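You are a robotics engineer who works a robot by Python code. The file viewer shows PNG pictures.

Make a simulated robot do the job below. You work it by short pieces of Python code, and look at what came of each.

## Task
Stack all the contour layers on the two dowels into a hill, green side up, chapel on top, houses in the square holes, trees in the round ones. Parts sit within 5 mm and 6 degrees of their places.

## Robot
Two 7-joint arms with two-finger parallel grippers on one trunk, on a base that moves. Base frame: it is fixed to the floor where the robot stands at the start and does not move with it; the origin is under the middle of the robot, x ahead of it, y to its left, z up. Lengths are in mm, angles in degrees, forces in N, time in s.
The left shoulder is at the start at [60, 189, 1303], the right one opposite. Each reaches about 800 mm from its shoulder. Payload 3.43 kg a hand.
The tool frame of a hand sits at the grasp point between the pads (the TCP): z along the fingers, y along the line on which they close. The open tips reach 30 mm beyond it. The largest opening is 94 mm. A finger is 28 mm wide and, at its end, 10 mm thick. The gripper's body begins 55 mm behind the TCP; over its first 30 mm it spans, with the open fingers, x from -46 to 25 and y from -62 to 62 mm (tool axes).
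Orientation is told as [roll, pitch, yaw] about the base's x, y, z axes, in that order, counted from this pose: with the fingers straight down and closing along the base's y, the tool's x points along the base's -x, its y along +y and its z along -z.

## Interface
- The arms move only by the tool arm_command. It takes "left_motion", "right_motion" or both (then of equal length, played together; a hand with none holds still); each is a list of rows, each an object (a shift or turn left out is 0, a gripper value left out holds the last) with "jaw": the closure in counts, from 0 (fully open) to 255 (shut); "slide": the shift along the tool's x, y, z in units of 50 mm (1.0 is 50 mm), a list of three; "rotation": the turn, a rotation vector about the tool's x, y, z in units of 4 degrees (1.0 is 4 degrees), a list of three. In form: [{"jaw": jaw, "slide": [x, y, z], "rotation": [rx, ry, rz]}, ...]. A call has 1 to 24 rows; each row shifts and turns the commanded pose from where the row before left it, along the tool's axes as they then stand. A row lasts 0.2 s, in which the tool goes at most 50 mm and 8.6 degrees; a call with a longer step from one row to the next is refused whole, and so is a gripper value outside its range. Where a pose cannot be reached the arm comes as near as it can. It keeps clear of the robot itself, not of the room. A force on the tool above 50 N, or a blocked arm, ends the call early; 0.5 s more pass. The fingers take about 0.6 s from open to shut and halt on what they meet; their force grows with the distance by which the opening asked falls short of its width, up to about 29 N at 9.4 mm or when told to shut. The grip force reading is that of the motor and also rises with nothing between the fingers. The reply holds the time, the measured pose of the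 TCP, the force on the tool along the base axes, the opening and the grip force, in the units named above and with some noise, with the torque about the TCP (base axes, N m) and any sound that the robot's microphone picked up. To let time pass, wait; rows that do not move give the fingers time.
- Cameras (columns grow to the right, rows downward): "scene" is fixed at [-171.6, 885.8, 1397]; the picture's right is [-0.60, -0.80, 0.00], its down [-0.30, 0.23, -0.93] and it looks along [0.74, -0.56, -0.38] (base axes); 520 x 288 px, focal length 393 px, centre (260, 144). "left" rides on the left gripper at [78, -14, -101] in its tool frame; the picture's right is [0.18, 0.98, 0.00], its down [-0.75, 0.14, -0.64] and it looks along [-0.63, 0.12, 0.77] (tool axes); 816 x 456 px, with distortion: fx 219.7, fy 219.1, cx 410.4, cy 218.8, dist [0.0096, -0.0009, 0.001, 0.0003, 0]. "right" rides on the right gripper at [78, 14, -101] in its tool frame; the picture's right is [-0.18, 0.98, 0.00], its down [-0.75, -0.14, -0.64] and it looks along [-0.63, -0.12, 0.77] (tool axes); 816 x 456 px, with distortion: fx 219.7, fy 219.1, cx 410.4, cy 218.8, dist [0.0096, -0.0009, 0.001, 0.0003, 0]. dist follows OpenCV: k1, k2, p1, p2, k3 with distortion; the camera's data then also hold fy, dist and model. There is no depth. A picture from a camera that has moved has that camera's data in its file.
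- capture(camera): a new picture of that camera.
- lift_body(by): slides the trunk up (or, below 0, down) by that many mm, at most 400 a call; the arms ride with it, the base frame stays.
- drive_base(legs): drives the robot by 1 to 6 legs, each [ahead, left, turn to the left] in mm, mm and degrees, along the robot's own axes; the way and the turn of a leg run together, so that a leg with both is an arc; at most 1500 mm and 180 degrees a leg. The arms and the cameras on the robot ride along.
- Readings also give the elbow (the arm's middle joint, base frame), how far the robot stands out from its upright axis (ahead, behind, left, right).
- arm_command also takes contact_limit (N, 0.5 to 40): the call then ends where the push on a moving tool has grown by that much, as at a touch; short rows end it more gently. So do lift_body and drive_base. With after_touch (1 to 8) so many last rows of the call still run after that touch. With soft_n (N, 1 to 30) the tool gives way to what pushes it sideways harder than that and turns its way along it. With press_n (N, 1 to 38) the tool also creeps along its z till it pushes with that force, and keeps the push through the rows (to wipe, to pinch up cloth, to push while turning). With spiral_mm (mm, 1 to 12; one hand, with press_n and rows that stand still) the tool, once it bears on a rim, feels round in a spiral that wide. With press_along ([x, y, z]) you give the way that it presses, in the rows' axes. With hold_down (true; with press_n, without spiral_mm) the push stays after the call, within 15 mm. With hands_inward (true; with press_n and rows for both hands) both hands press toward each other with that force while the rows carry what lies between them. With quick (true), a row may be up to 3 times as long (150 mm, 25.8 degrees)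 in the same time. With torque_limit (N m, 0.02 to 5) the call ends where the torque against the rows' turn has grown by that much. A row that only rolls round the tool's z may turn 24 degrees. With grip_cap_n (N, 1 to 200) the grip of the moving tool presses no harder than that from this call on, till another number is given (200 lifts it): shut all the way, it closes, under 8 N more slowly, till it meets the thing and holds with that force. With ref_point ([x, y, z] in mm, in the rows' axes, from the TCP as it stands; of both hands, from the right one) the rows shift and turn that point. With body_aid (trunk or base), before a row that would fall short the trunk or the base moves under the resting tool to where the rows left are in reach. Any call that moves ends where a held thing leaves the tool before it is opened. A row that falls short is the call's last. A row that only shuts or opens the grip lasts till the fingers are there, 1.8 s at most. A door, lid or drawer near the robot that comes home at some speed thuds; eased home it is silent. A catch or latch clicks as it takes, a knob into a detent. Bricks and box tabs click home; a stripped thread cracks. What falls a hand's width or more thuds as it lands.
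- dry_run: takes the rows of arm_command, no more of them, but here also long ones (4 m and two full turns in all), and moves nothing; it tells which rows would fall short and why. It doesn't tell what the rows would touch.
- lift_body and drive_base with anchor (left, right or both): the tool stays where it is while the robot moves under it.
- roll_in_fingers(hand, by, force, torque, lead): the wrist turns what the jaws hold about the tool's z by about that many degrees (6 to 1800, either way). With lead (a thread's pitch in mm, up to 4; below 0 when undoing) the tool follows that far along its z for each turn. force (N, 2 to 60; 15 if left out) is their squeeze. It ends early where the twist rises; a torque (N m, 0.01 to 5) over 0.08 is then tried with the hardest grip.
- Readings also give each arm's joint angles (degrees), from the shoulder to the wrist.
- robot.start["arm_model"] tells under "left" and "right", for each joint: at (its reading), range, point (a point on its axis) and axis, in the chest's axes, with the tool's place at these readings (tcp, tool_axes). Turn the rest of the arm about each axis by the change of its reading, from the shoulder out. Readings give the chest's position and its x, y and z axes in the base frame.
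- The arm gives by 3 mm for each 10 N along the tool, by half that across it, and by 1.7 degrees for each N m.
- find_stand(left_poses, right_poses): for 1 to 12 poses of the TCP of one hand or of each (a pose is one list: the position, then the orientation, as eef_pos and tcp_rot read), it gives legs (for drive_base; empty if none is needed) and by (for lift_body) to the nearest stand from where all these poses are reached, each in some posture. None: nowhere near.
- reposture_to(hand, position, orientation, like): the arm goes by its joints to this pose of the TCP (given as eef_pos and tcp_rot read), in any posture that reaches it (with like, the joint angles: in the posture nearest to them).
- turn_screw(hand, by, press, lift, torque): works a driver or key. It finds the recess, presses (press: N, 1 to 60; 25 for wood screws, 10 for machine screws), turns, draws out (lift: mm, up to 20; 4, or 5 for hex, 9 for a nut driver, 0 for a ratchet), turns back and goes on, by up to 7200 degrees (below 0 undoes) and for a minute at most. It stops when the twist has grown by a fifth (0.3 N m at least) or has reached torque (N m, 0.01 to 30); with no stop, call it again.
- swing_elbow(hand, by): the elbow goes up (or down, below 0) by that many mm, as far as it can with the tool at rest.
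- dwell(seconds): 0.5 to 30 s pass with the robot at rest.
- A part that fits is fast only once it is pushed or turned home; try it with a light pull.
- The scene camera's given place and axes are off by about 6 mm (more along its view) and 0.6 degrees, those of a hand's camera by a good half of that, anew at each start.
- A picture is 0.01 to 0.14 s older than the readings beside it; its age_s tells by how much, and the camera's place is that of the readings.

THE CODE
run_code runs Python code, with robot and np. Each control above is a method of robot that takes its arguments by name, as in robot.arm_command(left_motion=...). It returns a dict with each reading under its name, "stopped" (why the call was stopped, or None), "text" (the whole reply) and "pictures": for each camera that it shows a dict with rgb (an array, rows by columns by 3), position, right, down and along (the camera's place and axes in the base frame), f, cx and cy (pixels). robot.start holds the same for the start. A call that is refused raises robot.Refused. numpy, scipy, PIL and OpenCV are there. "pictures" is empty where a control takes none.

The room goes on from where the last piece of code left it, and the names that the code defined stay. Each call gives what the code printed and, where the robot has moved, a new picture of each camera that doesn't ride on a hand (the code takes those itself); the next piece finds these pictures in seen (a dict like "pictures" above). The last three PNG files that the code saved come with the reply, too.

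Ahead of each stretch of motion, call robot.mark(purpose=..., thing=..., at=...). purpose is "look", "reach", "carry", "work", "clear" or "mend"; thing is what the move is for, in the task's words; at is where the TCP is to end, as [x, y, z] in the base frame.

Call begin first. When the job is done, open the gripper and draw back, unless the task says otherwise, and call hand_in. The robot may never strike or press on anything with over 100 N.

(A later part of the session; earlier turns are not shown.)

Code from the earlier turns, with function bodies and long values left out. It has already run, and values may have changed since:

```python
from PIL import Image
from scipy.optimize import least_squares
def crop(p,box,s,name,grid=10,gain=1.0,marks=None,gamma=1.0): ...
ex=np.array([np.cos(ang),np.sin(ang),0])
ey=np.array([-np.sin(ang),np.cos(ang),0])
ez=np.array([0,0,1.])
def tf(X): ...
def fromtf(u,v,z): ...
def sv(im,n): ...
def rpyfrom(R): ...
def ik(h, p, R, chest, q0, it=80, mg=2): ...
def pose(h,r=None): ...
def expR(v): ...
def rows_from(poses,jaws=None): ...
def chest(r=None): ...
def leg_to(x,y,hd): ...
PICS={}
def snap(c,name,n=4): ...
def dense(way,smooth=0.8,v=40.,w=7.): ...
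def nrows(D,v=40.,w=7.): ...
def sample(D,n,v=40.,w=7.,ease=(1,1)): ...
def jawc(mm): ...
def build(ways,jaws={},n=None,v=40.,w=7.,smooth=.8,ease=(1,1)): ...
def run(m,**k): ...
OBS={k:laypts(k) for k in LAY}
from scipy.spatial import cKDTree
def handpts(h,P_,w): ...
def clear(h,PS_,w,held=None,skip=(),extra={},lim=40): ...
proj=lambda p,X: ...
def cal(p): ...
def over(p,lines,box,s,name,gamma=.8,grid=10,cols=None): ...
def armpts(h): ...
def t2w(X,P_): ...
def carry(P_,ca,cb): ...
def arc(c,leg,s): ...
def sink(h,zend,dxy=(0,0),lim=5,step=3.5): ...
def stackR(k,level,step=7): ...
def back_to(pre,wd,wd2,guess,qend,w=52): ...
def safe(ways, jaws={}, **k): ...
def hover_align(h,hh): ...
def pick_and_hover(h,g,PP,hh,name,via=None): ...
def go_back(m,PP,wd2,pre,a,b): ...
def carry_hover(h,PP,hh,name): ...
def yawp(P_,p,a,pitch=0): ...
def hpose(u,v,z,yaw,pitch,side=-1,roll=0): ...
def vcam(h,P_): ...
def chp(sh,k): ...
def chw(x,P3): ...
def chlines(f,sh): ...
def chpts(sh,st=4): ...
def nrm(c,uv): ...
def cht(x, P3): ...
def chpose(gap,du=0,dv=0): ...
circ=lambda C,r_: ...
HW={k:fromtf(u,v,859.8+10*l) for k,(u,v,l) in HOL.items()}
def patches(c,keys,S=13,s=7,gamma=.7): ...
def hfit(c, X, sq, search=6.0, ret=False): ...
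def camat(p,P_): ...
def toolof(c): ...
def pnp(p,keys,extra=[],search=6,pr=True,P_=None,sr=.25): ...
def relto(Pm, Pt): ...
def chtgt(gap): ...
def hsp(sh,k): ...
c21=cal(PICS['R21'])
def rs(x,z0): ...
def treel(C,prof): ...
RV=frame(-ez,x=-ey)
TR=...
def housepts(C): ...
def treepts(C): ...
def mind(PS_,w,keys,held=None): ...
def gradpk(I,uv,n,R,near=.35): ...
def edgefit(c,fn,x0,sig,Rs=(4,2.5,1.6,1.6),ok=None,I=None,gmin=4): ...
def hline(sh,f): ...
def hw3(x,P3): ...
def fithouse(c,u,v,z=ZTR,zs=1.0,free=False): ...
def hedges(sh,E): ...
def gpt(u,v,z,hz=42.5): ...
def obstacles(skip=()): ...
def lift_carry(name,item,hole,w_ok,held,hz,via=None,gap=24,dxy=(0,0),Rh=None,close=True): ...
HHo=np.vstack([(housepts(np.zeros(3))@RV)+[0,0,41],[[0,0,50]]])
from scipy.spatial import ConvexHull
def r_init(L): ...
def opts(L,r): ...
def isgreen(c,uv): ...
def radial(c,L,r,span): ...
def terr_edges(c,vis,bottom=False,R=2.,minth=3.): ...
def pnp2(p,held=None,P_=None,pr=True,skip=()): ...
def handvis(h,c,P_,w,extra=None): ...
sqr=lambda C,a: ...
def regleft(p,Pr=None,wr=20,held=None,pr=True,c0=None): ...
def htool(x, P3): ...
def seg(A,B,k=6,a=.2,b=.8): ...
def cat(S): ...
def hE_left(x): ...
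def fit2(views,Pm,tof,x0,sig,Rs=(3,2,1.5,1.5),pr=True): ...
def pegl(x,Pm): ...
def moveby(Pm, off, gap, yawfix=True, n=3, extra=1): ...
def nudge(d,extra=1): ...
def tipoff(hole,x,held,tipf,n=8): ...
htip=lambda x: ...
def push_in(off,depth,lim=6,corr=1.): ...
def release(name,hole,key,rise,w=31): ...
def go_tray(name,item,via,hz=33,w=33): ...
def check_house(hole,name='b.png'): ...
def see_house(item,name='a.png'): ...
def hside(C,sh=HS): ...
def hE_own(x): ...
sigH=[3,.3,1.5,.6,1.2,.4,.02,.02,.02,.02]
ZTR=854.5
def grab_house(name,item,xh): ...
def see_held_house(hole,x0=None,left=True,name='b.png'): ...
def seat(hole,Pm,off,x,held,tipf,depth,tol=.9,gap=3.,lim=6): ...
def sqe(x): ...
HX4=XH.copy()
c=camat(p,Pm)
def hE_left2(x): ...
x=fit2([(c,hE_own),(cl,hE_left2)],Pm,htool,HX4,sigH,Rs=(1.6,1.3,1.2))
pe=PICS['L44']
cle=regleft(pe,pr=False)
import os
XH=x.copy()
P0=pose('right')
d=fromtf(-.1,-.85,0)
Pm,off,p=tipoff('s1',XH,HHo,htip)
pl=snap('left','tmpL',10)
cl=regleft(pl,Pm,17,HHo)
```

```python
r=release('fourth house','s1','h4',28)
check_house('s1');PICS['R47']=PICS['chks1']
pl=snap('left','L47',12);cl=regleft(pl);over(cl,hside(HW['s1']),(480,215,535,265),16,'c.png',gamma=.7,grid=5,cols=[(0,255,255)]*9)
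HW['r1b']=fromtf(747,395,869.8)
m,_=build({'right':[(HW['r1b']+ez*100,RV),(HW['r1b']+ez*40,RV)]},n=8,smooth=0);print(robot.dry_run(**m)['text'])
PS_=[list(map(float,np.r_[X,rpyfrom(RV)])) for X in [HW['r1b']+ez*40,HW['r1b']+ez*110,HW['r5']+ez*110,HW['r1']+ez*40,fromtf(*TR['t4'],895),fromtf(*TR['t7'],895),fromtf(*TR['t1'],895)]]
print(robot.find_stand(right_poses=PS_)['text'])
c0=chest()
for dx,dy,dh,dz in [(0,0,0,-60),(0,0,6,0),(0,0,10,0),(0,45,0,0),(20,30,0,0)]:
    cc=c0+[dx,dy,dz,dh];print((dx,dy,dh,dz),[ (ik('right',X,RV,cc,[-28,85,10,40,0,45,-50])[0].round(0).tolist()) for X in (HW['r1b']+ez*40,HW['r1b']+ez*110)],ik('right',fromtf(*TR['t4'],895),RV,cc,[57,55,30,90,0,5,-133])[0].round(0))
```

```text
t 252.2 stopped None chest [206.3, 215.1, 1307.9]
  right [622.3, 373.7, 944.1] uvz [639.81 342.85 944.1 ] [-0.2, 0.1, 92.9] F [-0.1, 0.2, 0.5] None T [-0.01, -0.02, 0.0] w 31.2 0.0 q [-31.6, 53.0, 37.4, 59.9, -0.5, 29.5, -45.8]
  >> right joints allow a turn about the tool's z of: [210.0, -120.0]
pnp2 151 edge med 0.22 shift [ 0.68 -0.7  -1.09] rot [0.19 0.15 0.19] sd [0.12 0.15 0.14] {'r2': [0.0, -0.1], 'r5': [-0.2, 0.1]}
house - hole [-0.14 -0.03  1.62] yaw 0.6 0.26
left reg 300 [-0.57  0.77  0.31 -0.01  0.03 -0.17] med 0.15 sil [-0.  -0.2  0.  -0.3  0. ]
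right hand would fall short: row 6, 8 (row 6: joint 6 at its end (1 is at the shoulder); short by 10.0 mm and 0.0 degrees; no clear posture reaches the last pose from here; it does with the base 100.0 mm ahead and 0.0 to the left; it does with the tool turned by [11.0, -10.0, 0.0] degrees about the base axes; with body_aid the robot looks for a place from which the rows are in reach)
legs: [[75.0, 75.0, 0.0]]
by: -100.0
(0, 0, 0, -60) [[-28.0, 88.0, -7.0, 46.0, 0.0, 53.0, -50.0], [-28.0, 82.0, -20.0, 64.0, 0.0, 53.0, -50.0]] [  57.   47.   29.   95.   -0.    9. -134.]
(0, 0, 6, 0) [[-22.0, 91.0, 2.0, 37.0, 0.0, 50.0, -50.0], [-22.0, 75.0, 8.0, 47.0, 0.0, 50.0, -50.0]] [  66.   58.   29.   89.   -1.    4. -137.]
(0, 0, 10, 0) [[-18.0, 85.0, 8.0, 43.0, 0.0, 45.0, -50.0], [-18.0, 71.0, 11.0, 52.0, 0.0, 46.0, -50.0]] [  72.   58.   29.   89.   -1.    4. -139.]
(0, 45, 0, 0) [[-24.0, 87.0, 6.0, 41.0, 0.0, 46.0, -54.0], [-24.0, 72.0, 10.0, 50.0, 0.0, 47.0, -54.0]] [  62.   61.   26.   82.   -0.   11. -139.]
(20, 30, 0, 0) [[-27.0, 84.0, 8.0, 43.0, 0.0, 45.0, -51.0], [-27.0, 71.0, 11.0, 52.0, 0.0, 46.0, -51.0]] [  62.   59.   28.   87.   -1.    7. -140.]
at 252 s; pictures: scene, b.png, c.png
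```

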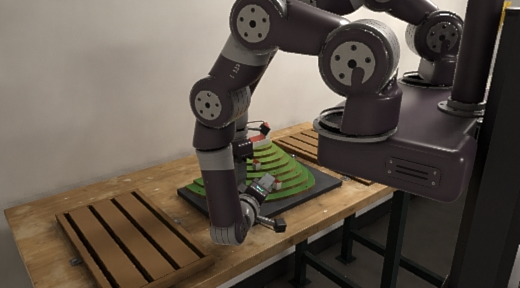

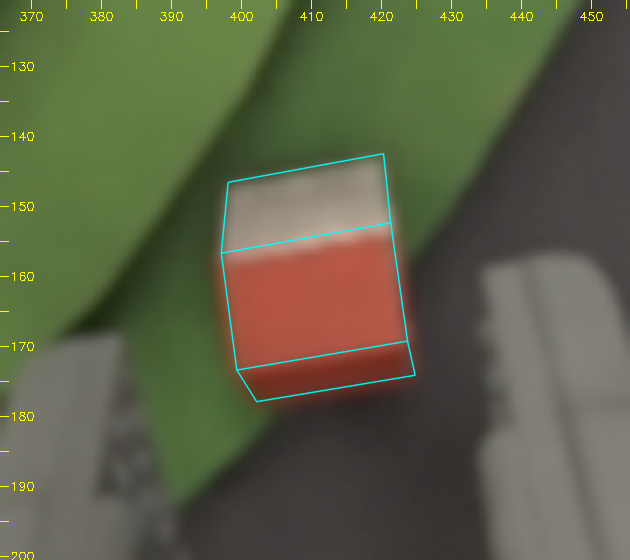

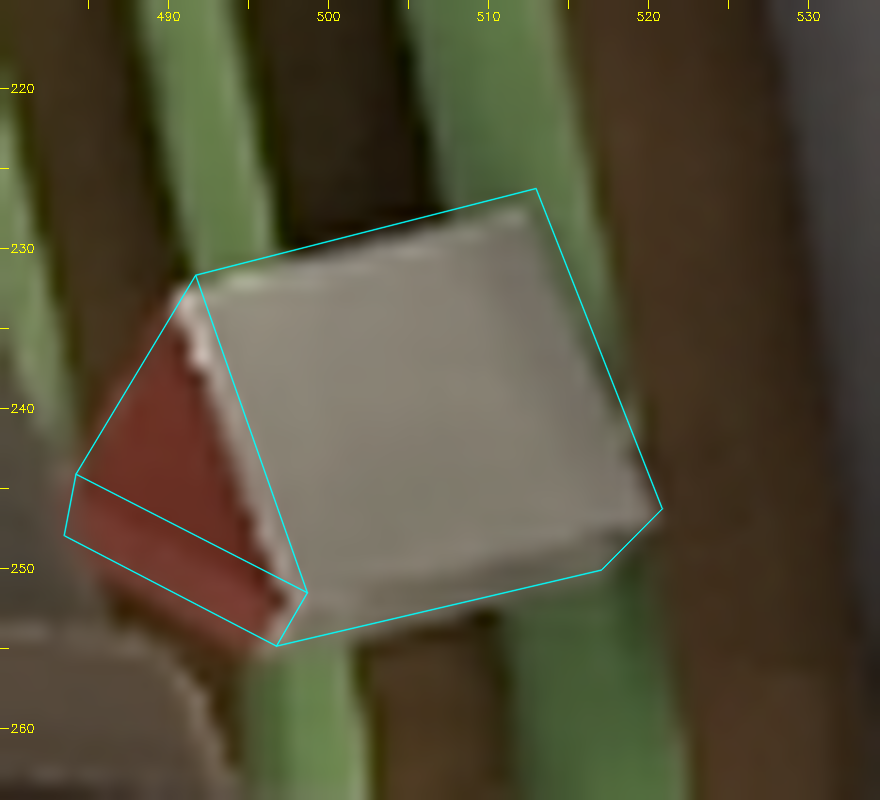

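```python
NA=np.radians(np.arange(0,360,3));NN=np.c_[np.cos(NA),np.sin(NA)];TT=np.linspace(0,2*np.pi,48,endpoint=False)
def rings(prof,C,ax):
    a1=np.cross(ax,ex);a1/=np.linalg.norm(a1);a2=np.cross(ax,a1);B=np.outer(np.cos(TT),a1)+np.outer(np.sin(TT),a2)
    return np.vstack([C+ax*z+r_*B for z,r_ in prof])
def hullpts(uv,step=1.5):
    H=uv[ConvexHull(uv).vertices];H=np.vstack([H,H[:1]]);s_=np.r_[0,np.cumsum(np.linalg.norm(np.diff(H,axis=0),axis=1))];q=np.arange(0,s_[-1],step)
    Pq=np.c_[np.interp(q,s_,H[:,0]),np.interp(q,s_,H[:,1])];t_=np.roll(Pq,-1,0)-np.roll(Pq,1,0);t_/=np.linalg.norm(t_,axis=1)[:,None];return Pq,np.c_[t_[:,1],-t_[:,0]]
def sdist(pts,uv): return (pts@NN.T-(uv@NN.T).max(0)).max(1)
def contour(c,X,R,vis=None,I=None):
    Pq,n=hullpts(proj(c,X));I=c['rgb'].astype(np.float32) if I is None else I;d,g=gradpk(I,Pq,n,R);k=(g>4)&(abs(d)<R-.2)&(Pq.min(1)>3)&(Pq[:,0]<812)
    if vis is not None:k&=vis(Pq)
    return (Pq+n*d[:,None])[k],np.clip(g[k]/12,0,1)
def gI(c):
    im=c['rgb'].astype(np.float32);return np.stack([(im[...,1]-im[...,0])*1.2,im[...,0]*.8],-1)
V_=[(camat(PICS['R39'],pose('right',PICS['R39']['r'])),['t1','t2','t5','t6'])]
c46=camat(PICS['R46'],pose('right',PICS['R46']['r']));V_+=[(c46,['t4','t3','t7']),(c21,['t4','t3','t7','t2','t6'])]
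items=[(c,k) for c,kk in V_ for k in kk]
x=np.r_[9,6.5,17,10,30,10,48,2,np.ravel([np.r_[TR[k][0]+1.5,TR[k][1]+.5] for c,k in items])];x0=x.copy()
TPf=lambda x:x[:8].reshape(4,2)
for R in (5,3,2,1.5):
    D=[contour(c,rings(TPf(x),fromtf(*x[8+2*i:10+2*i],854.5),ez),R,I=gI(c)) for i,(c,k) in enumerate(items)]
    f=lambda y:[sdist(D[i][0],proj(c,rings(TPf(y),fromtf(*y[8+2*i:10+2*i],854.5),ez)))*D[i][1] for i,(c,k) in enumerate(items)]
    s=least_squares(lambda y:np.r_[np.concatenate(f(y))/.3,(y-x0)/3],x,loss='soft_l1',diff_step=None,x_scale=1);x=s.x
print(TPf(x).round(2).tolist(),[(k,x[8+2*i:10+2*i].round(1).tolist(),round(float(np.median(abs(e))),2)) for i,((c,k),e) in enumerate(zip(items,f(x)))])
TPR=TPf(x)
def treeover(c,lst,box,s_,name,extra=[]):
    L_=[]
    for C,ax in lst:
        X=rings(TPR,C,ax);uv=proj(c,X);H=ConvexHull(uv).vertices;L_.append(X[np.r_[H,H[0]]])
    over(c,L_+extra,box,s_,name,gamma=.7,grid=5,cols=[(255,0,255)]*len(L_)+[(0,255,255)]*len(extra))
treeover(items[0][0],[(fromtf(*x[8+2*i:10+2*i],854.5),ez) for i in range(4)],(195,80,365,220),7,'a.png',[circ(fromtf(*x[8+2*i:10+2*i],854.5),4.5) for i in range(4)])
treeover(c21,[(fromtf(*x[8+2*i:10+2*i],854.5),ez) for i in range(7,12)],(590,0,816,140),6,'b.png',[circ(fromtf(*x[8+2*i:10+2*i],854.5),4.5) for i in range(7,12)])
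```

```text
[[4.53, 3.42], [22.16, 9.97], [33.02, 9.93], [50.18, 1.99]] [('t1', [565.6, -67.1], 0.07), ('t2', [565.3, -115.8], 0.1), ('t5', [619.6, -66.9], 0.11), ('t6', [619.3, -115.9], 0.15), ('t4', [564.3, -218.5], 0.12), ('t3', [563.4, -168.1], 0.15), ('t7', [617.7, -170.2], 0.22), ('t4', [561.1, -218.0], 0.1), ('t3', [561.3, -169.1], 0.08), ('t7', [615.3, -169.2], 0.12), ('t2', [561.4, -120.2], 0.08), ('t6', [615.2, -120.3], 0.11)]
at 252 s; pictures: a.png, b.png
```

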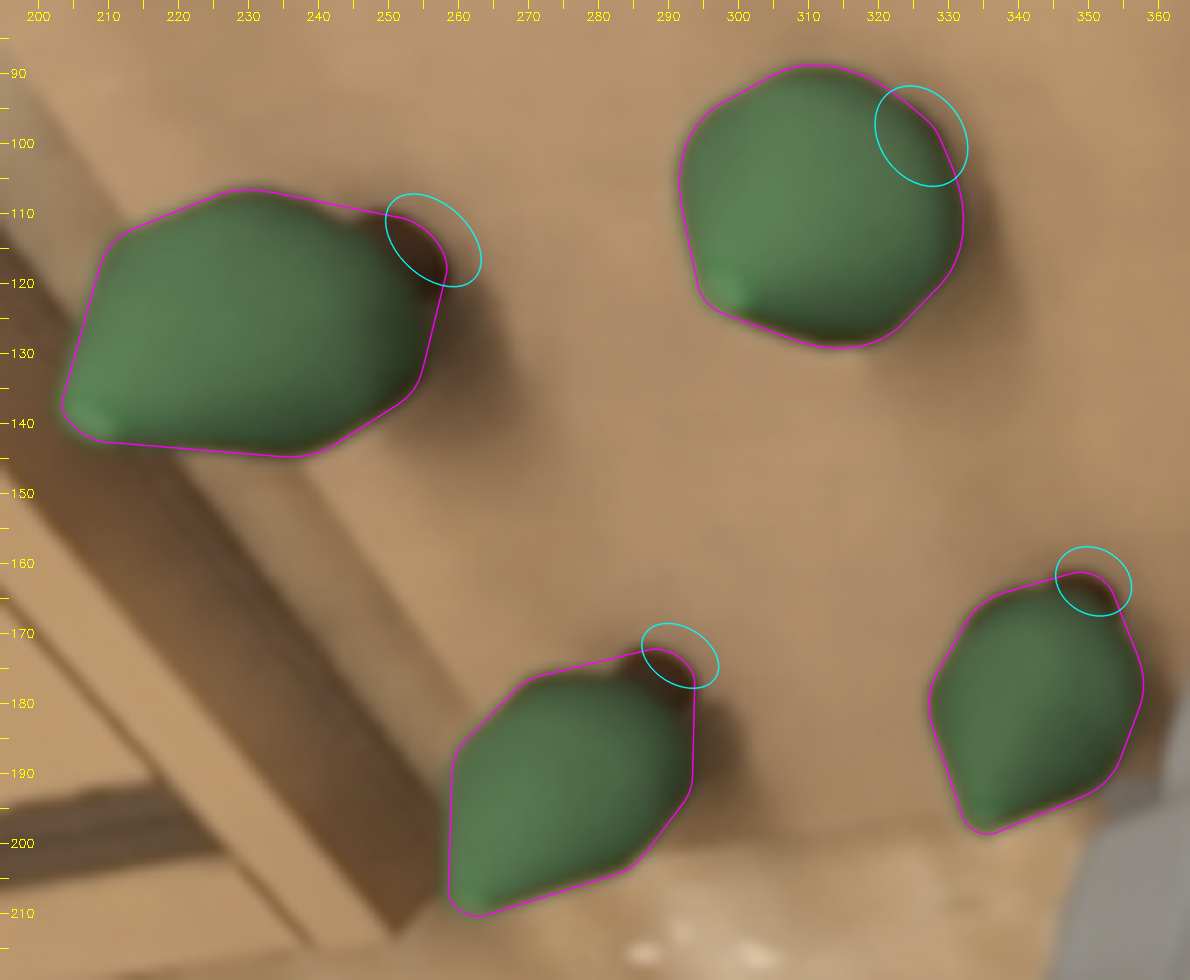

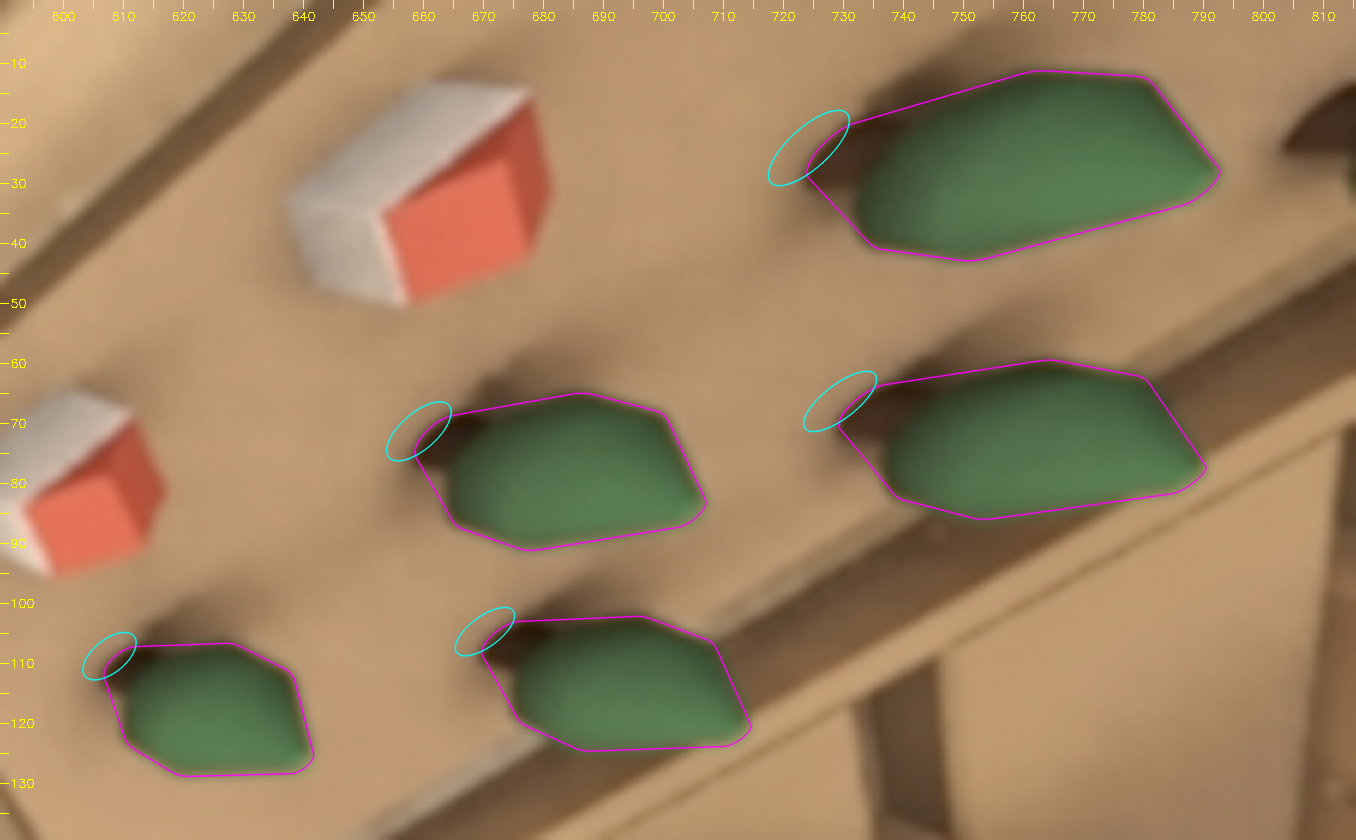

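```python
TP=np.array([(0,3.5),(10,3.5),(10,6),(18,10.2),(29,10.2),(46.5,2)]);TPR=TP[2:]
for i,k in enumerate(['t1','t2','t3','t4']):TR[k]=(566.3,-65.5-50*i)
for i,k in enumerate(['t5','t6','t7']):TR[k]=(620.5,-65.5-50*i)
def treepts(C): return np.vstack([circ(C+ez*z,np.interp(z,TP[2:,0],TP[2:,1]))[::4] for z in np.arange(10.5,47,3)])
for k,v in TR.items():
    if k[0]=='t':OBS[k]=treepts(fromtf(*v,ZTR))
r=go_tray('first tree','t1',[(636,305,972),(605,170,975),(570,-30,965)],hz=36,w=37)
if r and not r['stopped']:
    p=snap('right','R48',10);c48=camat(p,pose('right'))
    treeover(c48,[(fromtf(*TR[k],ZTR),ez) for k in('t1','t2','t5','t6')],(280,60,450,210),7,'a.png',[circ(fromtf(*TR[k],ZTR),3.5) for k in('t1','t2','t5','t6')])
```

```text
clear [19. 24. 42. 37. 37. 42. 46. 46. 54. 65. 64. 32. 17. 14.] 26
t 255.5 stopped None chest [206.4, 211.6, 1305.7]
  right [567.6, -36.9, 932.1] uvz [565.12 -64.58 932.1 ] [0.1, -0.1, 92.8] F [0.3, -0.7, -0.4] None T [-0.01, -0.01, 0.02] w 36.7 0.1 q [33.2, 30.4, 59.0, 91.9, -10.0, -1.2, -100.8]
  >> right joints allow a turn about the tool's z of: [360.0, -220.0]
at 255 s; pictures: scene, a.png
```

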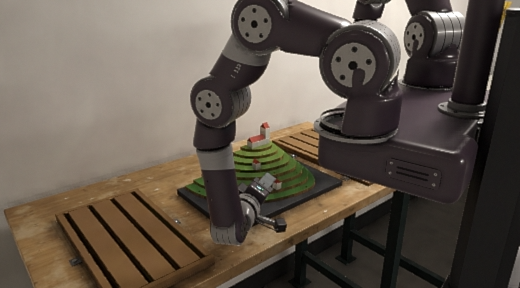

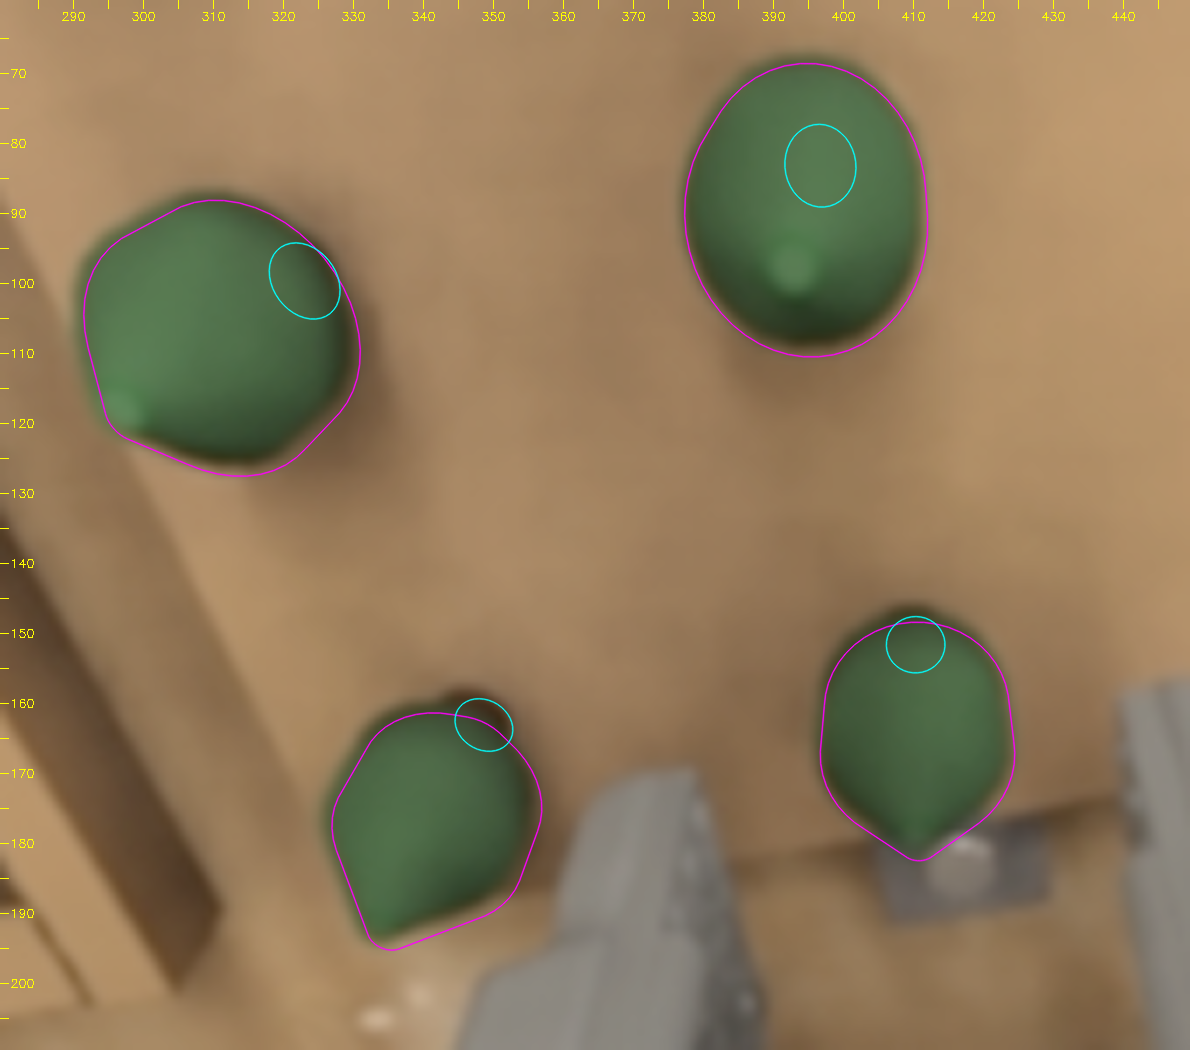

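```python
def gr(c):
    im=c['rgb'].astype(np.float32);return (im[...,1]-im[...,0])[...,None]
def lum(c): return c['rgb'].astype(np.float32)
V2=[(V_[0][0],['t1','t2','t5','t6']),(c46,['t4','t3','t7']),(c48,['t1','t2','t5','t6']),(c21,['t4','t3','t7','t2','t6'])]
items=[(j,c,k) for j,(c,kk) in enumerate(V2) for k in kk]
x0=np.r_[10,6,18,10,29,10,46.5,2,np.zeros(12),np.zeros(2*len(items))];x=x0.copy()
Cof=lambda y,i:fromtf(*(np.r_[TR[items[i][2]],ZTR]+y[8+3*items[i][0]:11+3*items[i][0]]+np.r_[y[20+2*i:22+2*i],0]))
sg=np.r_[[3]*8,[2,2,1]*3,[3,3,3],[.5]*(2*len(items))]
for R in (4,2.5,1.8):
    D=[contour(c,rings(TPf(x),Cof(x,i),ez),R,I=gr(c)) for i,(j,c,k) in enumerate(items)]
    f=lambda y:[sdist(D[i][0],proj(c,rings(TPf(y),Cof(y,i),ez)))*D[i][1] for i,(j,c,k) in enumerate(items)]
    s=least_squares(lambda y:np.r_[np.concatenate(f(y))/.3,(y-x0)/sg],x,loss='soft_l1',max_nfev=25);x=s.x
print(TPf(x).round(2).tolist(),x[8:20].reshape(4,3).round(2).tolist(),[(k,x[20+2*i:22+2*i].round(1).tolist(),round(float(np.median(abs(e))),2)) for i,((j,c,k),e) in enumerate(zip(items,f(x)))])
TPR=TPf(x).copy()
treeover(c48,[(Cof(x,i),ez) for i in range(7,11)],(280,60,450,210),7,'a.png',[circ(Cof(x,i),3.5) for i in range(7,11)])
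print(tf(Cof(x,7)))
treeover(c21,[(Cof(x,i),ez) for i in range(11,16)],(590,0,816,140),6,'b.png',[circ(Cof(x,i),3.5) for i in range(11,16)])
```

```text
numpy/_core/fromnumeric.py:3860: RuntimeWarning: Mean of empty slice.
  return _methods._mean(a, axis=axis, dtype=dtype,
numpy/_core/_methods.py:144: RuntimeWarning: invalid value encountered in scalar divide
  ret = ret.dtype.type(ret / rcount)
[[14.1, 7.98], [18.13, 9.92], [29.42, 9.95], [46.98, 1.87]] [[0.39, -0.29, 1.66], [0.72, -0.46, -1.52], [0.03, -1.19, 0.51], [-0.14, -1.35, -0.83]] [('t1', [-0.3, -0.3], 0.07), ('t2', [-0.4, 0.3], 0.11), ('t5', [0.5, -0.2], 0.15), ('t6', [0.2, 0.2], 0.08), ('t4', [-0.5, 0.0], 0.09), ('t3', [0.0, -0.0], nan), ('t7', [0.7, -0.0], 0.12), ('t1', [0.0, -0.3], 0.09), ('t2', [-0.1, 0.4], 0.07), ('t5', [0.0, -0.4], 0.1), ('t6', [0.0, 0.3], 0.09), ('t4', [-0.5, 0.2], 0.12), ('t3', [-0.3, 0.1], 0.09), ('t7', [0.5, -0.0], 0.09), ('t2', [-0.1, -0.1], 0.07), ('t6', [0.5, -0.2], 0.1)]
[[566.35 -67.01 855.01]]
at 255 s; pictures: a.png, b.png
```

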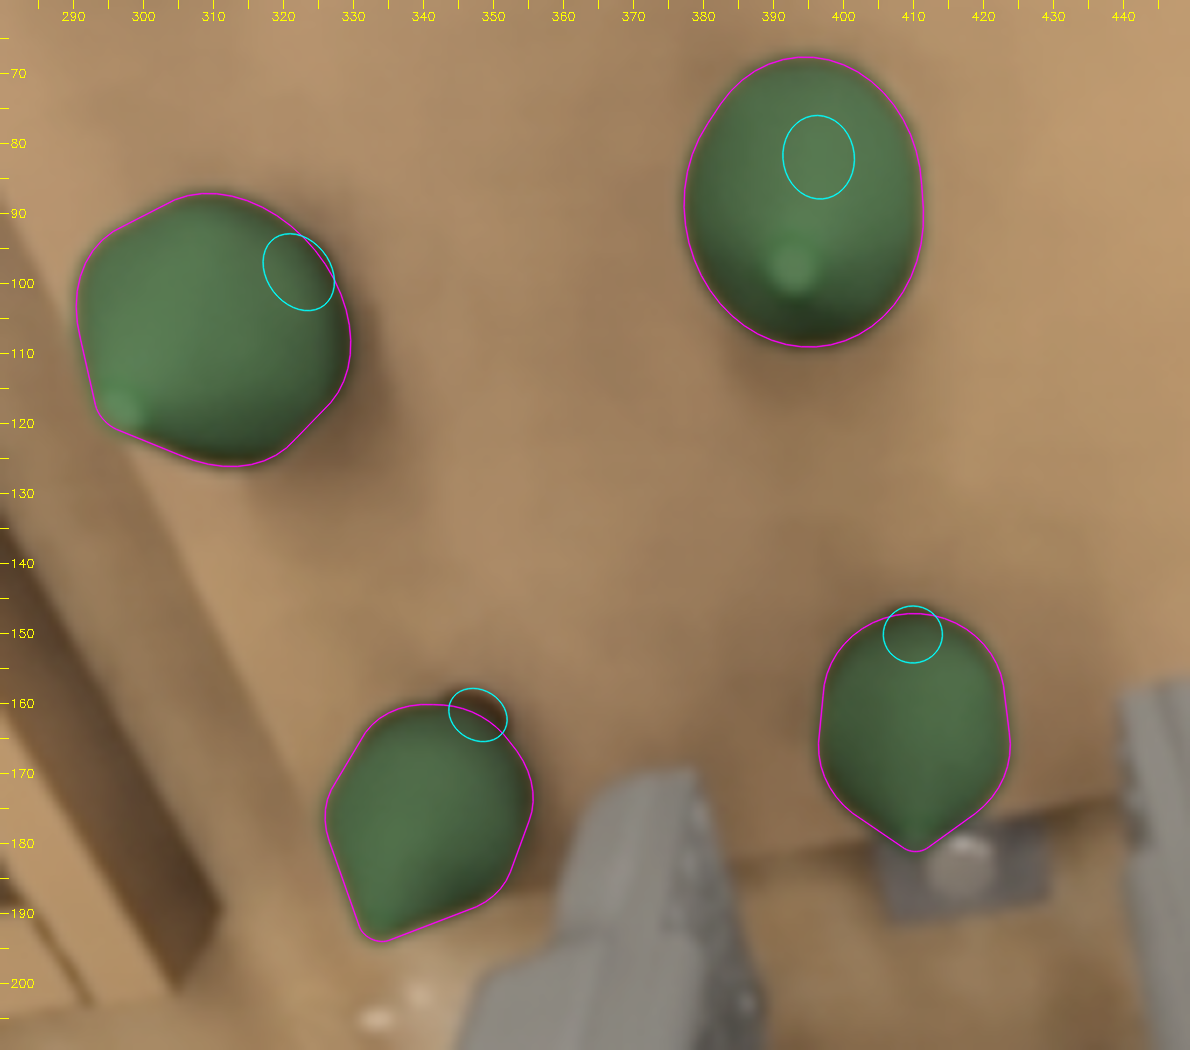

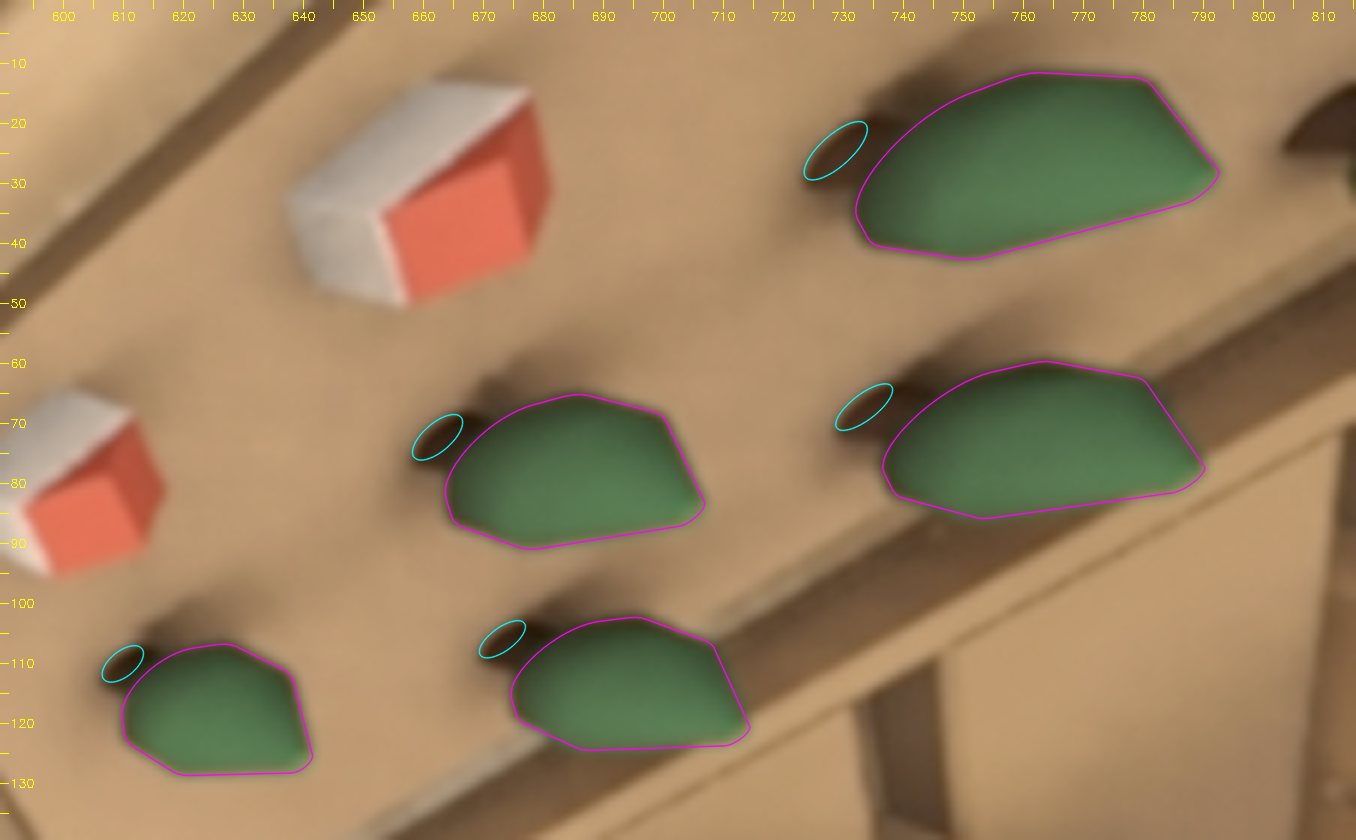

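```python
def fittree(c,u,v,z,zs=1.,vis=None,Rs=(4,2.5,1.8)):
    x0=np.array([u,v,z,0,0.]);x=x0.copy();ax=lambda y:expR(np.radians(y[3]*ex+y[4]*ey))@ez
    f=lambda y:rings(TPR,fromtf(*y[:3])+ez*24-ax(y)*24,ax(y))
    for R in Rs:
        pts,w=contour(c,f(x),R,vis,gr(c));s=least_squares(lambda y:np.r_[sdist(pts,proj(c,f(y)))*w/.3,(y-x0)/[4,4,zs,1,1]],x,loss='soft_l1');x=s.x
    return x,float(np.median(abs(sdist(pts,proj(c,f(x)))))),len(pts)
def see_tree(item,guess=None,name='a.png'):
    p=snap('right','tmp',8);c=camat(p,pose('right'));x,e,n=fittree(c,*(guess if guess is not None else (*TR[item],ZTR)),zs=1.5)
    t_=(fromtf(*x[:3])-pose('right')[0])@pose('right')[1];print(item,x.round(2),round(e,2),n,'in tool',t_.round(2))
    uv=proj(c,fromtf(*x[:3])+ez*24)[0].astype(int);treeover(c,[(fromtf(*x[:3]),ez)],(uv[0]-45,uv[1]-40,uv[0]+45,uv[1]+40),7,name)
    return x,e,t_
def down_tree(name,item,xt):
    z=.5*(xt[2]+ZTR);g=gpt(xt[0],xt[1]-.45*(z-xt[2]),z,44)
    robot.mark(purpose='reach',thing=name,at=list(g[0]))
    m,PS=safe({'right':[(g[0]+ez*14,g[1]),g]},{'right':jawc(30)},n=4,smooth=.5);m['right_motion']+=[{}];r=run(m)
    if r['stopped']:return None
    return see_tree(item,xt[:3])
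xt,e,t_=see_tree('t1')
o=down_tree('first tree','t1',xt)
```

```text
t1 [566.37 -66.99 854.84  -0.07  -0.37] 0.09 65 in tool [ 2.54 -1.39 77.25]
t 257.1 stopped None chest [206.5, 211.5, 1305.7]
  right [570.1, -38.7, 899.0] uvz [567.53 -66.5  899.  ] [-0.2, 0.1, 92.7] F [0.7, -0.3, -0.4] None T [0.03, 0.0, 0.0] w 29.7 0.2 q [33.3, 32.5, 68.8, 78.6, -8.1, -0.2, -102.8]
  >> right joints allow a turn about the tool's z of: [360.0, -220.0]
t1 [566.81 -66.32 855.6   -0.84   0.28] 0.11 70 in tool [-0.26  0.87 43.39]
at 257 s; pictures: scene, a.png
```

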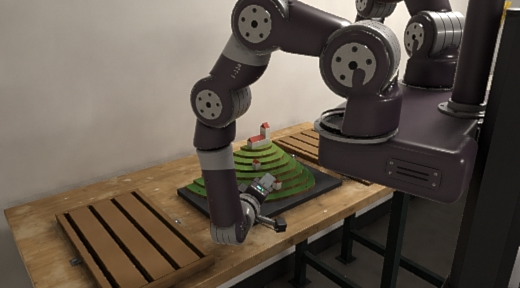

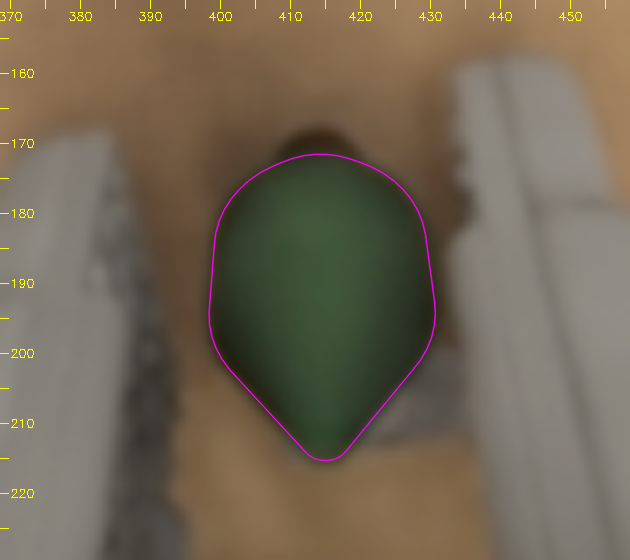

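```python
def close_tree(t_):
    dy=np.clip(t_[1]+.42,-3,3)
    r=run({'right_motion':[dict(slide=[0,float(dy/50),0],jaw=jawc(25)),dict(jaw=255)]})
    return r['stopped'] is None and 17<r['right_grip_width']<21.5
HTr=np.vstack([treepts(np.zeros(3))@RV+[0,0,44],[[0,0,z] for z in (46,50,54,58)]])
def carry_tree(name,item,hole,via,end):
    PICS['grasp']=snap('right','grasp',6);P0=pose('right')
    robot.mark(purpose='carry',thing=name,at=list(HW[hole]+ez*44))
    D=dense([(P0[0]+ez*18,P0[1]),(P0[0]+ez*48,P0[1])]+[(fromtf(*v),RV) for v in via]+[end],.6,38,6);n=nrows(D,38,6)
    PS=[P0,(P0[0]+ez*6,P0[1])]+sample(D,n,38,6,(1,1))
    m={'right_motion':rows_from(PS)};d=robot.dry_run(**m)['text'];print(len(PS)-1,d)
    keys=obstacles([item,'tray']);dh=mind(PS[2:],22,keys);tr=cKDTree(np.vstack([OBS[k] for k in keys]));dl=[tr.query(t2w(HTr,P_))[0].min() for P_ in PS[2:]]
    la=cKDTree(armpts('left'));dl2=min(la.query(handpts('right',P_,22))[0].min() for P_ in PS)
    print('clear hand',dh.min().round(1),'held',np.round(dl),'left arm',round(dl2,1))
    if 'every row' not in d or dh.min()<7 or min(dl[:-2])<12 or dl2<18:return None
    r=run(m);OBS.pop(item,None);return r
if close_tree(o[2]):
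    r=carry_tree('first tree','t1','r1b',[(572,-10,972)],(fromtf(612,185,1000),RV))
    if r:
        p=snap('right','R49',10);pl=snap('left','L49',12);crop(p,(375,150,445,230),9,'a.png',grid=5,gamma=.6);crop(PICS['grasp'],(375,150,445,230),9,'c.png',grid=5,gamma=.6)
        sv(np.hstack([np.array(Image.open(n)) for n in('c.png','a.png')]),'a.png');os.remove('c.png')
        uv=proj(cal(pl),pose('right')[0]-ez*35)[0].astype(int);crop(pl,(uv[0]-35,max(0,uv[1]-28),uv[0]+35,uv[1]+28),15,'b.png',grid=5,gamma=.6)
```

```text
t 257.8 stopped None chest [206.4, 211.6, 1305.7]
  right [568.0, -37.9, 898.3] uvz [565.47 -65.6  898.3 ] [-0.2, 0.1, 92.7] F [-0.1, -0.3, 0.6] None T [0.02, -0.01, 0.0] w 19.7 29.0 q [33.3, 32.1, 69.2, 78.5, -8.2, -0.2, -102.8]
  >> right joints allow a turn about the tool's z of: [360.0, -220.0]
12 every row is in reach
clear hand 24.0 held [19. 27. 46. 60. 59. 64. 53. 48. 49. 52. 52.] left arm 101.9
t 261.2 stopped None chest [206.8, 213.7, 1305.9]
  right [603.5, 213.8, 1001.7] uvz [ 613.22  184.06 1001.7 ] [0.1, 0.0, 92.8] F [0.8, 0.4, 0.3] None T [0.02, 0.01, 0.0] w 19.7 29.0 q [-15.0, 24.8, 49.5, 90.3, 0.2, 15.3, -62.9]
  >> right joints allow a turn about the tool's z of: [230.0, -110.0]
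at 261 s; pictures: scene, a.png, b.png
```

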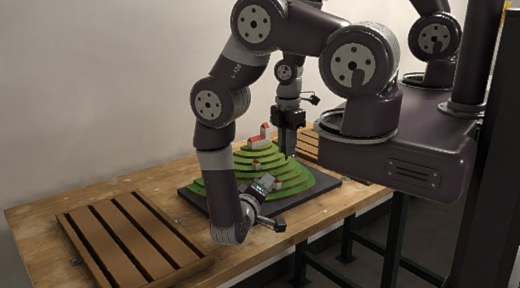

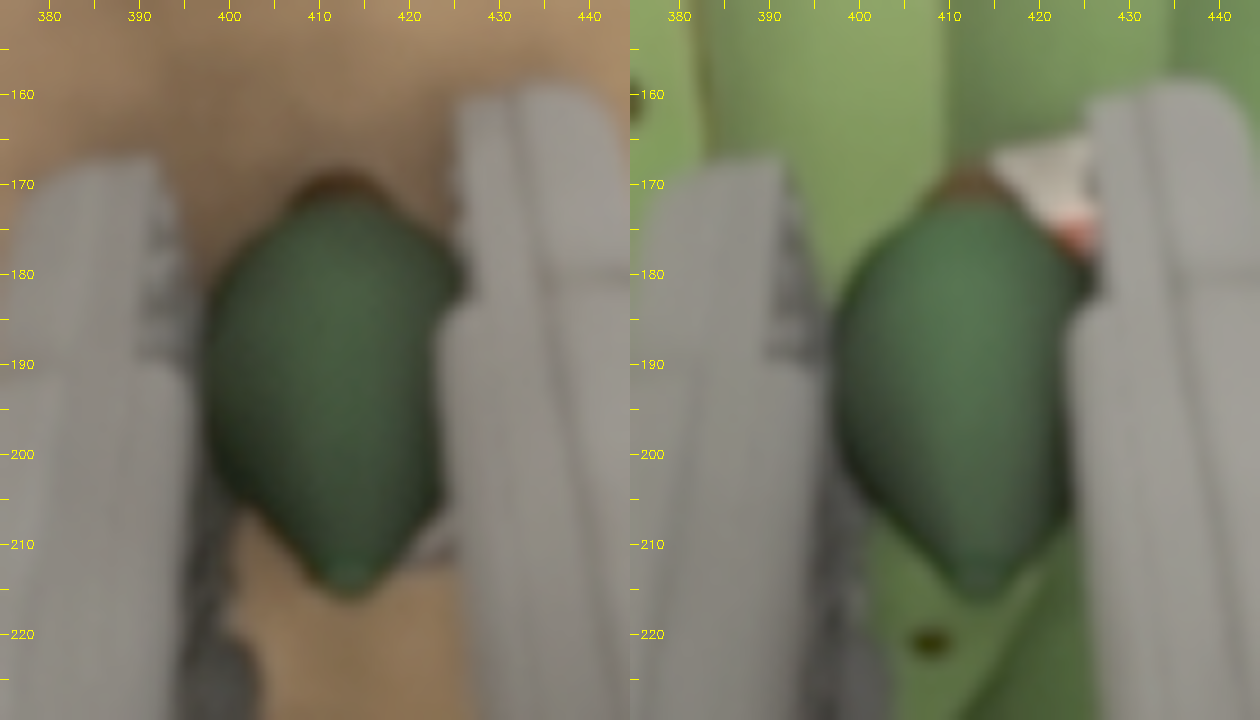

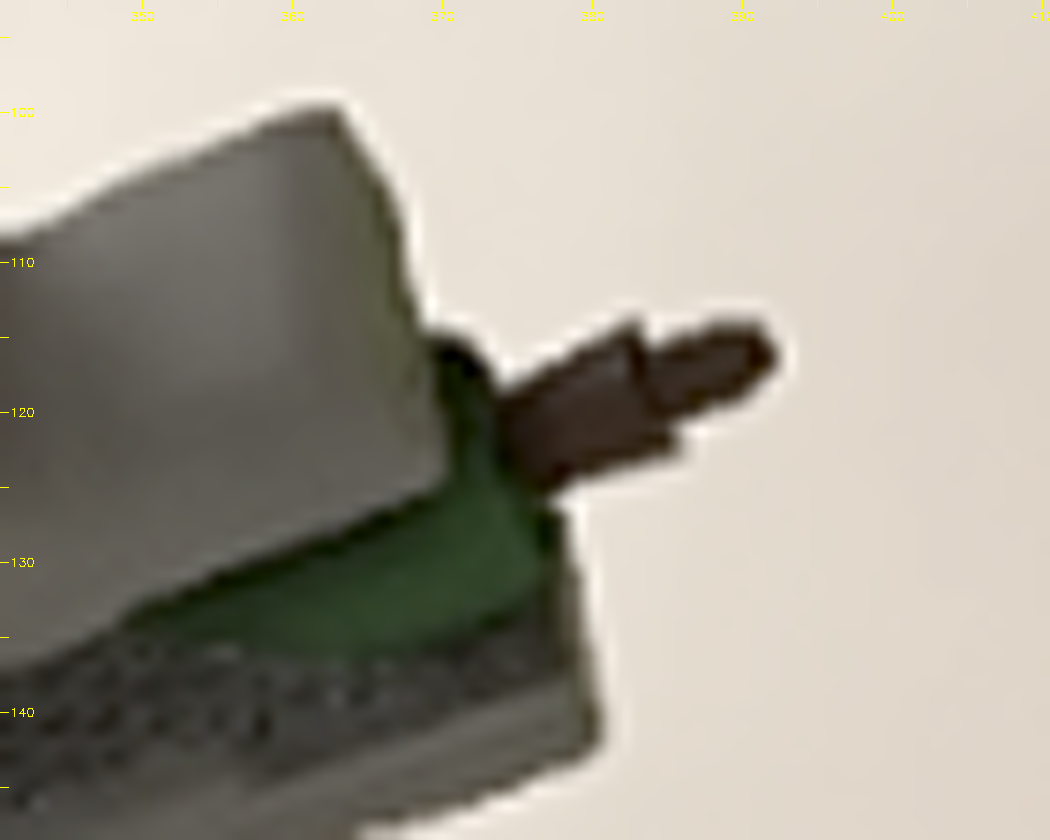

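```python
def tax(x): return expR(np.radians([x[3],x[4],0]))@np.array([0,0,-1.])
def tbase(x): return np.array([x[0],x[1],x[2]-24])-tax(x)*24      # x[:2]: crown band centre, x[2]: foot depth
def trings(x,prof,Pm): return rings(prof,t2w(tbase(x)[None],Pm)[0],Pm[1]@tax(x))
FOOT=[4.0];PEG=[8.5]
ttip=lambda x:(tbase(x)-tax(x)*PEG[0])[None]
def visT(uv): return ((uv[:,1]<179.5)&(uv[:,0]>399)&(uv[:,0]<423.5))|((uv[:,1]>205.5)&(uv[:,0]>403)&(uv[:,0]<421))
def fit_held_tree(p,x0,sg=(3,.3,1.2,.5,3),left=None,Pm=None,pr=True):
    Pm=Pm or pose('right',p['r']);c=camat(p,Pm);x0=np.array(x0,float);x=x0.copy();sg=np.array(sg,float)
    for R in (3,2,1.5):
        a,w=contour(c,trings(x,TPR,Pm),R,visT,gr(c))
        top_=proj(c,trings(x,TPR,Pm))[:,1].min();b,wb=contour(c,trings(x,[(0,FOOT[0]),(1,FOOT[0]-.1)],Pm),R,lambda uv:uv[:,1]<top_-.3,c['rgb'][...,1:2].astype(np.float32))
        fs=[lambda y:sdist(a,proj(c,trings(y,TPR,Pm)))*w,lambda y:sdist(b,proj(c,trings(y,[(0,FOOT[0]),(1,FOOT[0]-.1)],Pm)))*wb*.6]
        if left is not None:
            PP_=[(0,2.6),(-6,2.6),(-PEG[0],1.3)];uvb=proj(left,t2w(tbase(x)[None],Pm))[0];dn=proj(left,t2w(ttip(x),Pm))[0]-uvb;dn/=np.linalg.norm(dn)
            l1,w1=contour(left,trings(x,PP_,Pm),R,lambda uv:(uv-uvb)@dn>2.2);TK=[(0,FOOT[0]),(10,3.3)];l2,w2=contour(left,trings(x,TK,Pm),R,lambda uv:((uv-uvb)@dn<-1.8)&((uv-uvb)@dn>-7))
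            fs+=[lambda y:sdist(l1,proj(left,trings(y,PP_,Pm)))*w1,lambda y:sdist(l2,proj(left,trings(y,TK,Pm)))*w2]
        s=least_squares(lambda y:np.r_[np.concatenate([f(y) for f in fs])/.3,(y-x0)/sg],x,loss='soft_l1');x=s.x
    if pr:print('tree in hand',x.round(2),'tip',ttip(x)[0].round(2),[(len(f(x)),round(float(np.mean(f(x))),2),round(float(np.std(f(x))),2)) for f in fs if len(f(x))])
    return x
def tlines(c,x,Pm,profs):
    L_=[]
    for pr_ in profs:
        X=trings(x,pr_,Pm);H=ConvexHull(proj(c,X)).vertices;L_.append(X[np.r_[H,H[0]]])
    return L_
PICS['g1']=PICS['grasp']
xa=fit_held_tree(PICS['g1'],[0,-.42,43.5,0,0])
Pm=pnp2(PICS['R49'],HTr);cl=regleft(PICS['L49'],Pm,20,HTr)
xb=fit_held_tree(PICS['g1'],xa,left=cl,Pm=Pm)
c=camat(PICS['R49'],Pm)
over(c,tlines(c,xb,Pm,[TPR,[(0,4),(1,3.9)]]),(375,150,445,230),9,'a.png',grid=5,gamma=.6)
over(cl,tlines(cl,xb,Pm,[TPR,[(0,4),(10,3.3)],[(0,2.6),(-6,2.6),(-8.5,1.3)]]),(355,100,400,140),20,'b.png',grid=5,gamma=.6)
```

```text
tree in hand [-0.23 -0.19 42.76  0.06 -0.57] tip [-0.55 -0.23 51.26] [(34, 0.04, 0.07), (10, -0.04, 0.1)]
pnp2 591 edge med 0.12 shift [-1.26  0.31 -1.32] rot [-0.09  0.07  0.01] sd [0.08 0.12 0.09] {'r1': [0.1, -0.2], 'r3': [0.3, -0.1], 'r4': [0.2, -0.0], 'r5': [0.2, -0.1], 'r7': [0.4, -0.1]}
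left reg 299 [-0.6   0.48  0.31 -0.02 -0.01 -0.11] med 0.13 sil [-0.  -0.2 -0.1 -0.4  0.1]
tree in hand [-0.64 -0.38 43.3   0.52 -0.77] tip [-1.08 -0.67 51.79] [(35, 0.06, 0.09), (10, 0.1, 0.11), (11, 0.04, 0.23), (7, 0.59, 0.22)]
at 261 s; pictures: a.png, b.png
```

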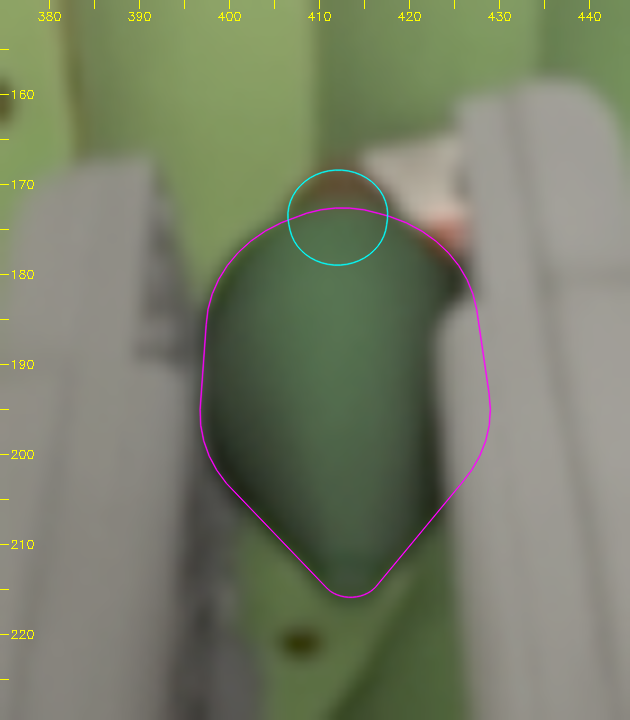

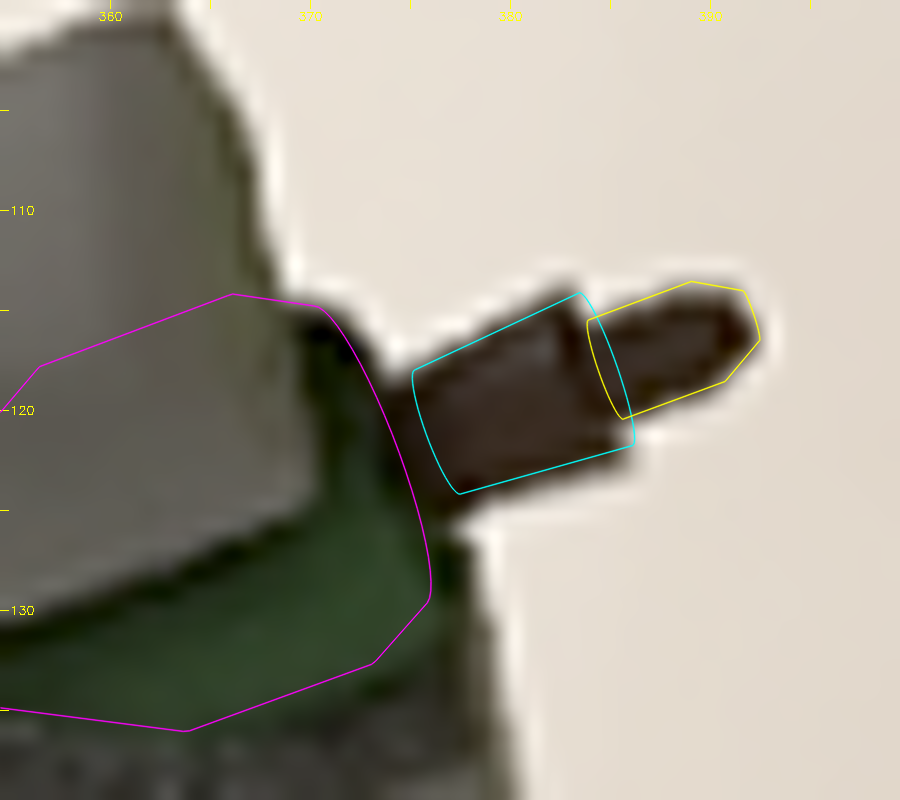

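```python
FOOT[0]=4.5;PEG[0]=9.;TPR=TPR-[.6,0]
xa=fit_held_tree(PICS['g1'],[0,-.42,43,0,0]);xb=fit_held_tree(PICS['g1'],xa,left=cl,Pm=Pm)
over(cl,tlines(cl,xa,Pm,[TPR,[(0,4.5),(10,3.3)],[(0,2.6),(-6,2.6),(-9,1.3)]]),(355,100,400,140),20,'b.png',grid=5,gamma=.6)
c0=chest();leg=leg_to(c0[0]+2,c0[1]+55,c0[3]);print(leg)
ends=[arc(c0,leg,s_) for s_ in np.linspace(0,1,5)]
clear('left',[carry(pose('left'),c0,c_) for c_ in ends],30,lim=50);clear('right',[carry(pose('right'),c0,c_) for c_ in ends],20,HTr,lim=50)
print(OBS['racks'].max(0),tf(OBS['racks'][OBS['racks'][:,1]>300]).min(0))
```

```text
tree in hand [-0.06 -0.17 41.76  0.19 -1.12] tip [-0.71 -0.28 50.75] [(34, 0.05, 0.08), (10, -0.09, 0.05)]
tree in hand [-0.8  -0.36 42.83  0.47 -0.97] tip [-1.36 -0.63 51.82] [(35, 0.07, 0.1), (10, 0.02, 0.08), (11, 0.09, 0.19), (8, 0.39, 0.2)]
[16.25808948842306, 52.58017236740887, 0.0]
left {('board', 'hand'): (31.4, 4.0, 'body'), ('table', 'hand'): (43.1, 1.0, 'wrist2'), ('racks', 'hand'): (33.9, 4.0, 'wrist2')}
right {('ps2', 'held'): (37.0, 3.0)}
[946.1  789.52 861.  ] [482.  513.5 861. ]
at 261 s; pictures: b.png
```

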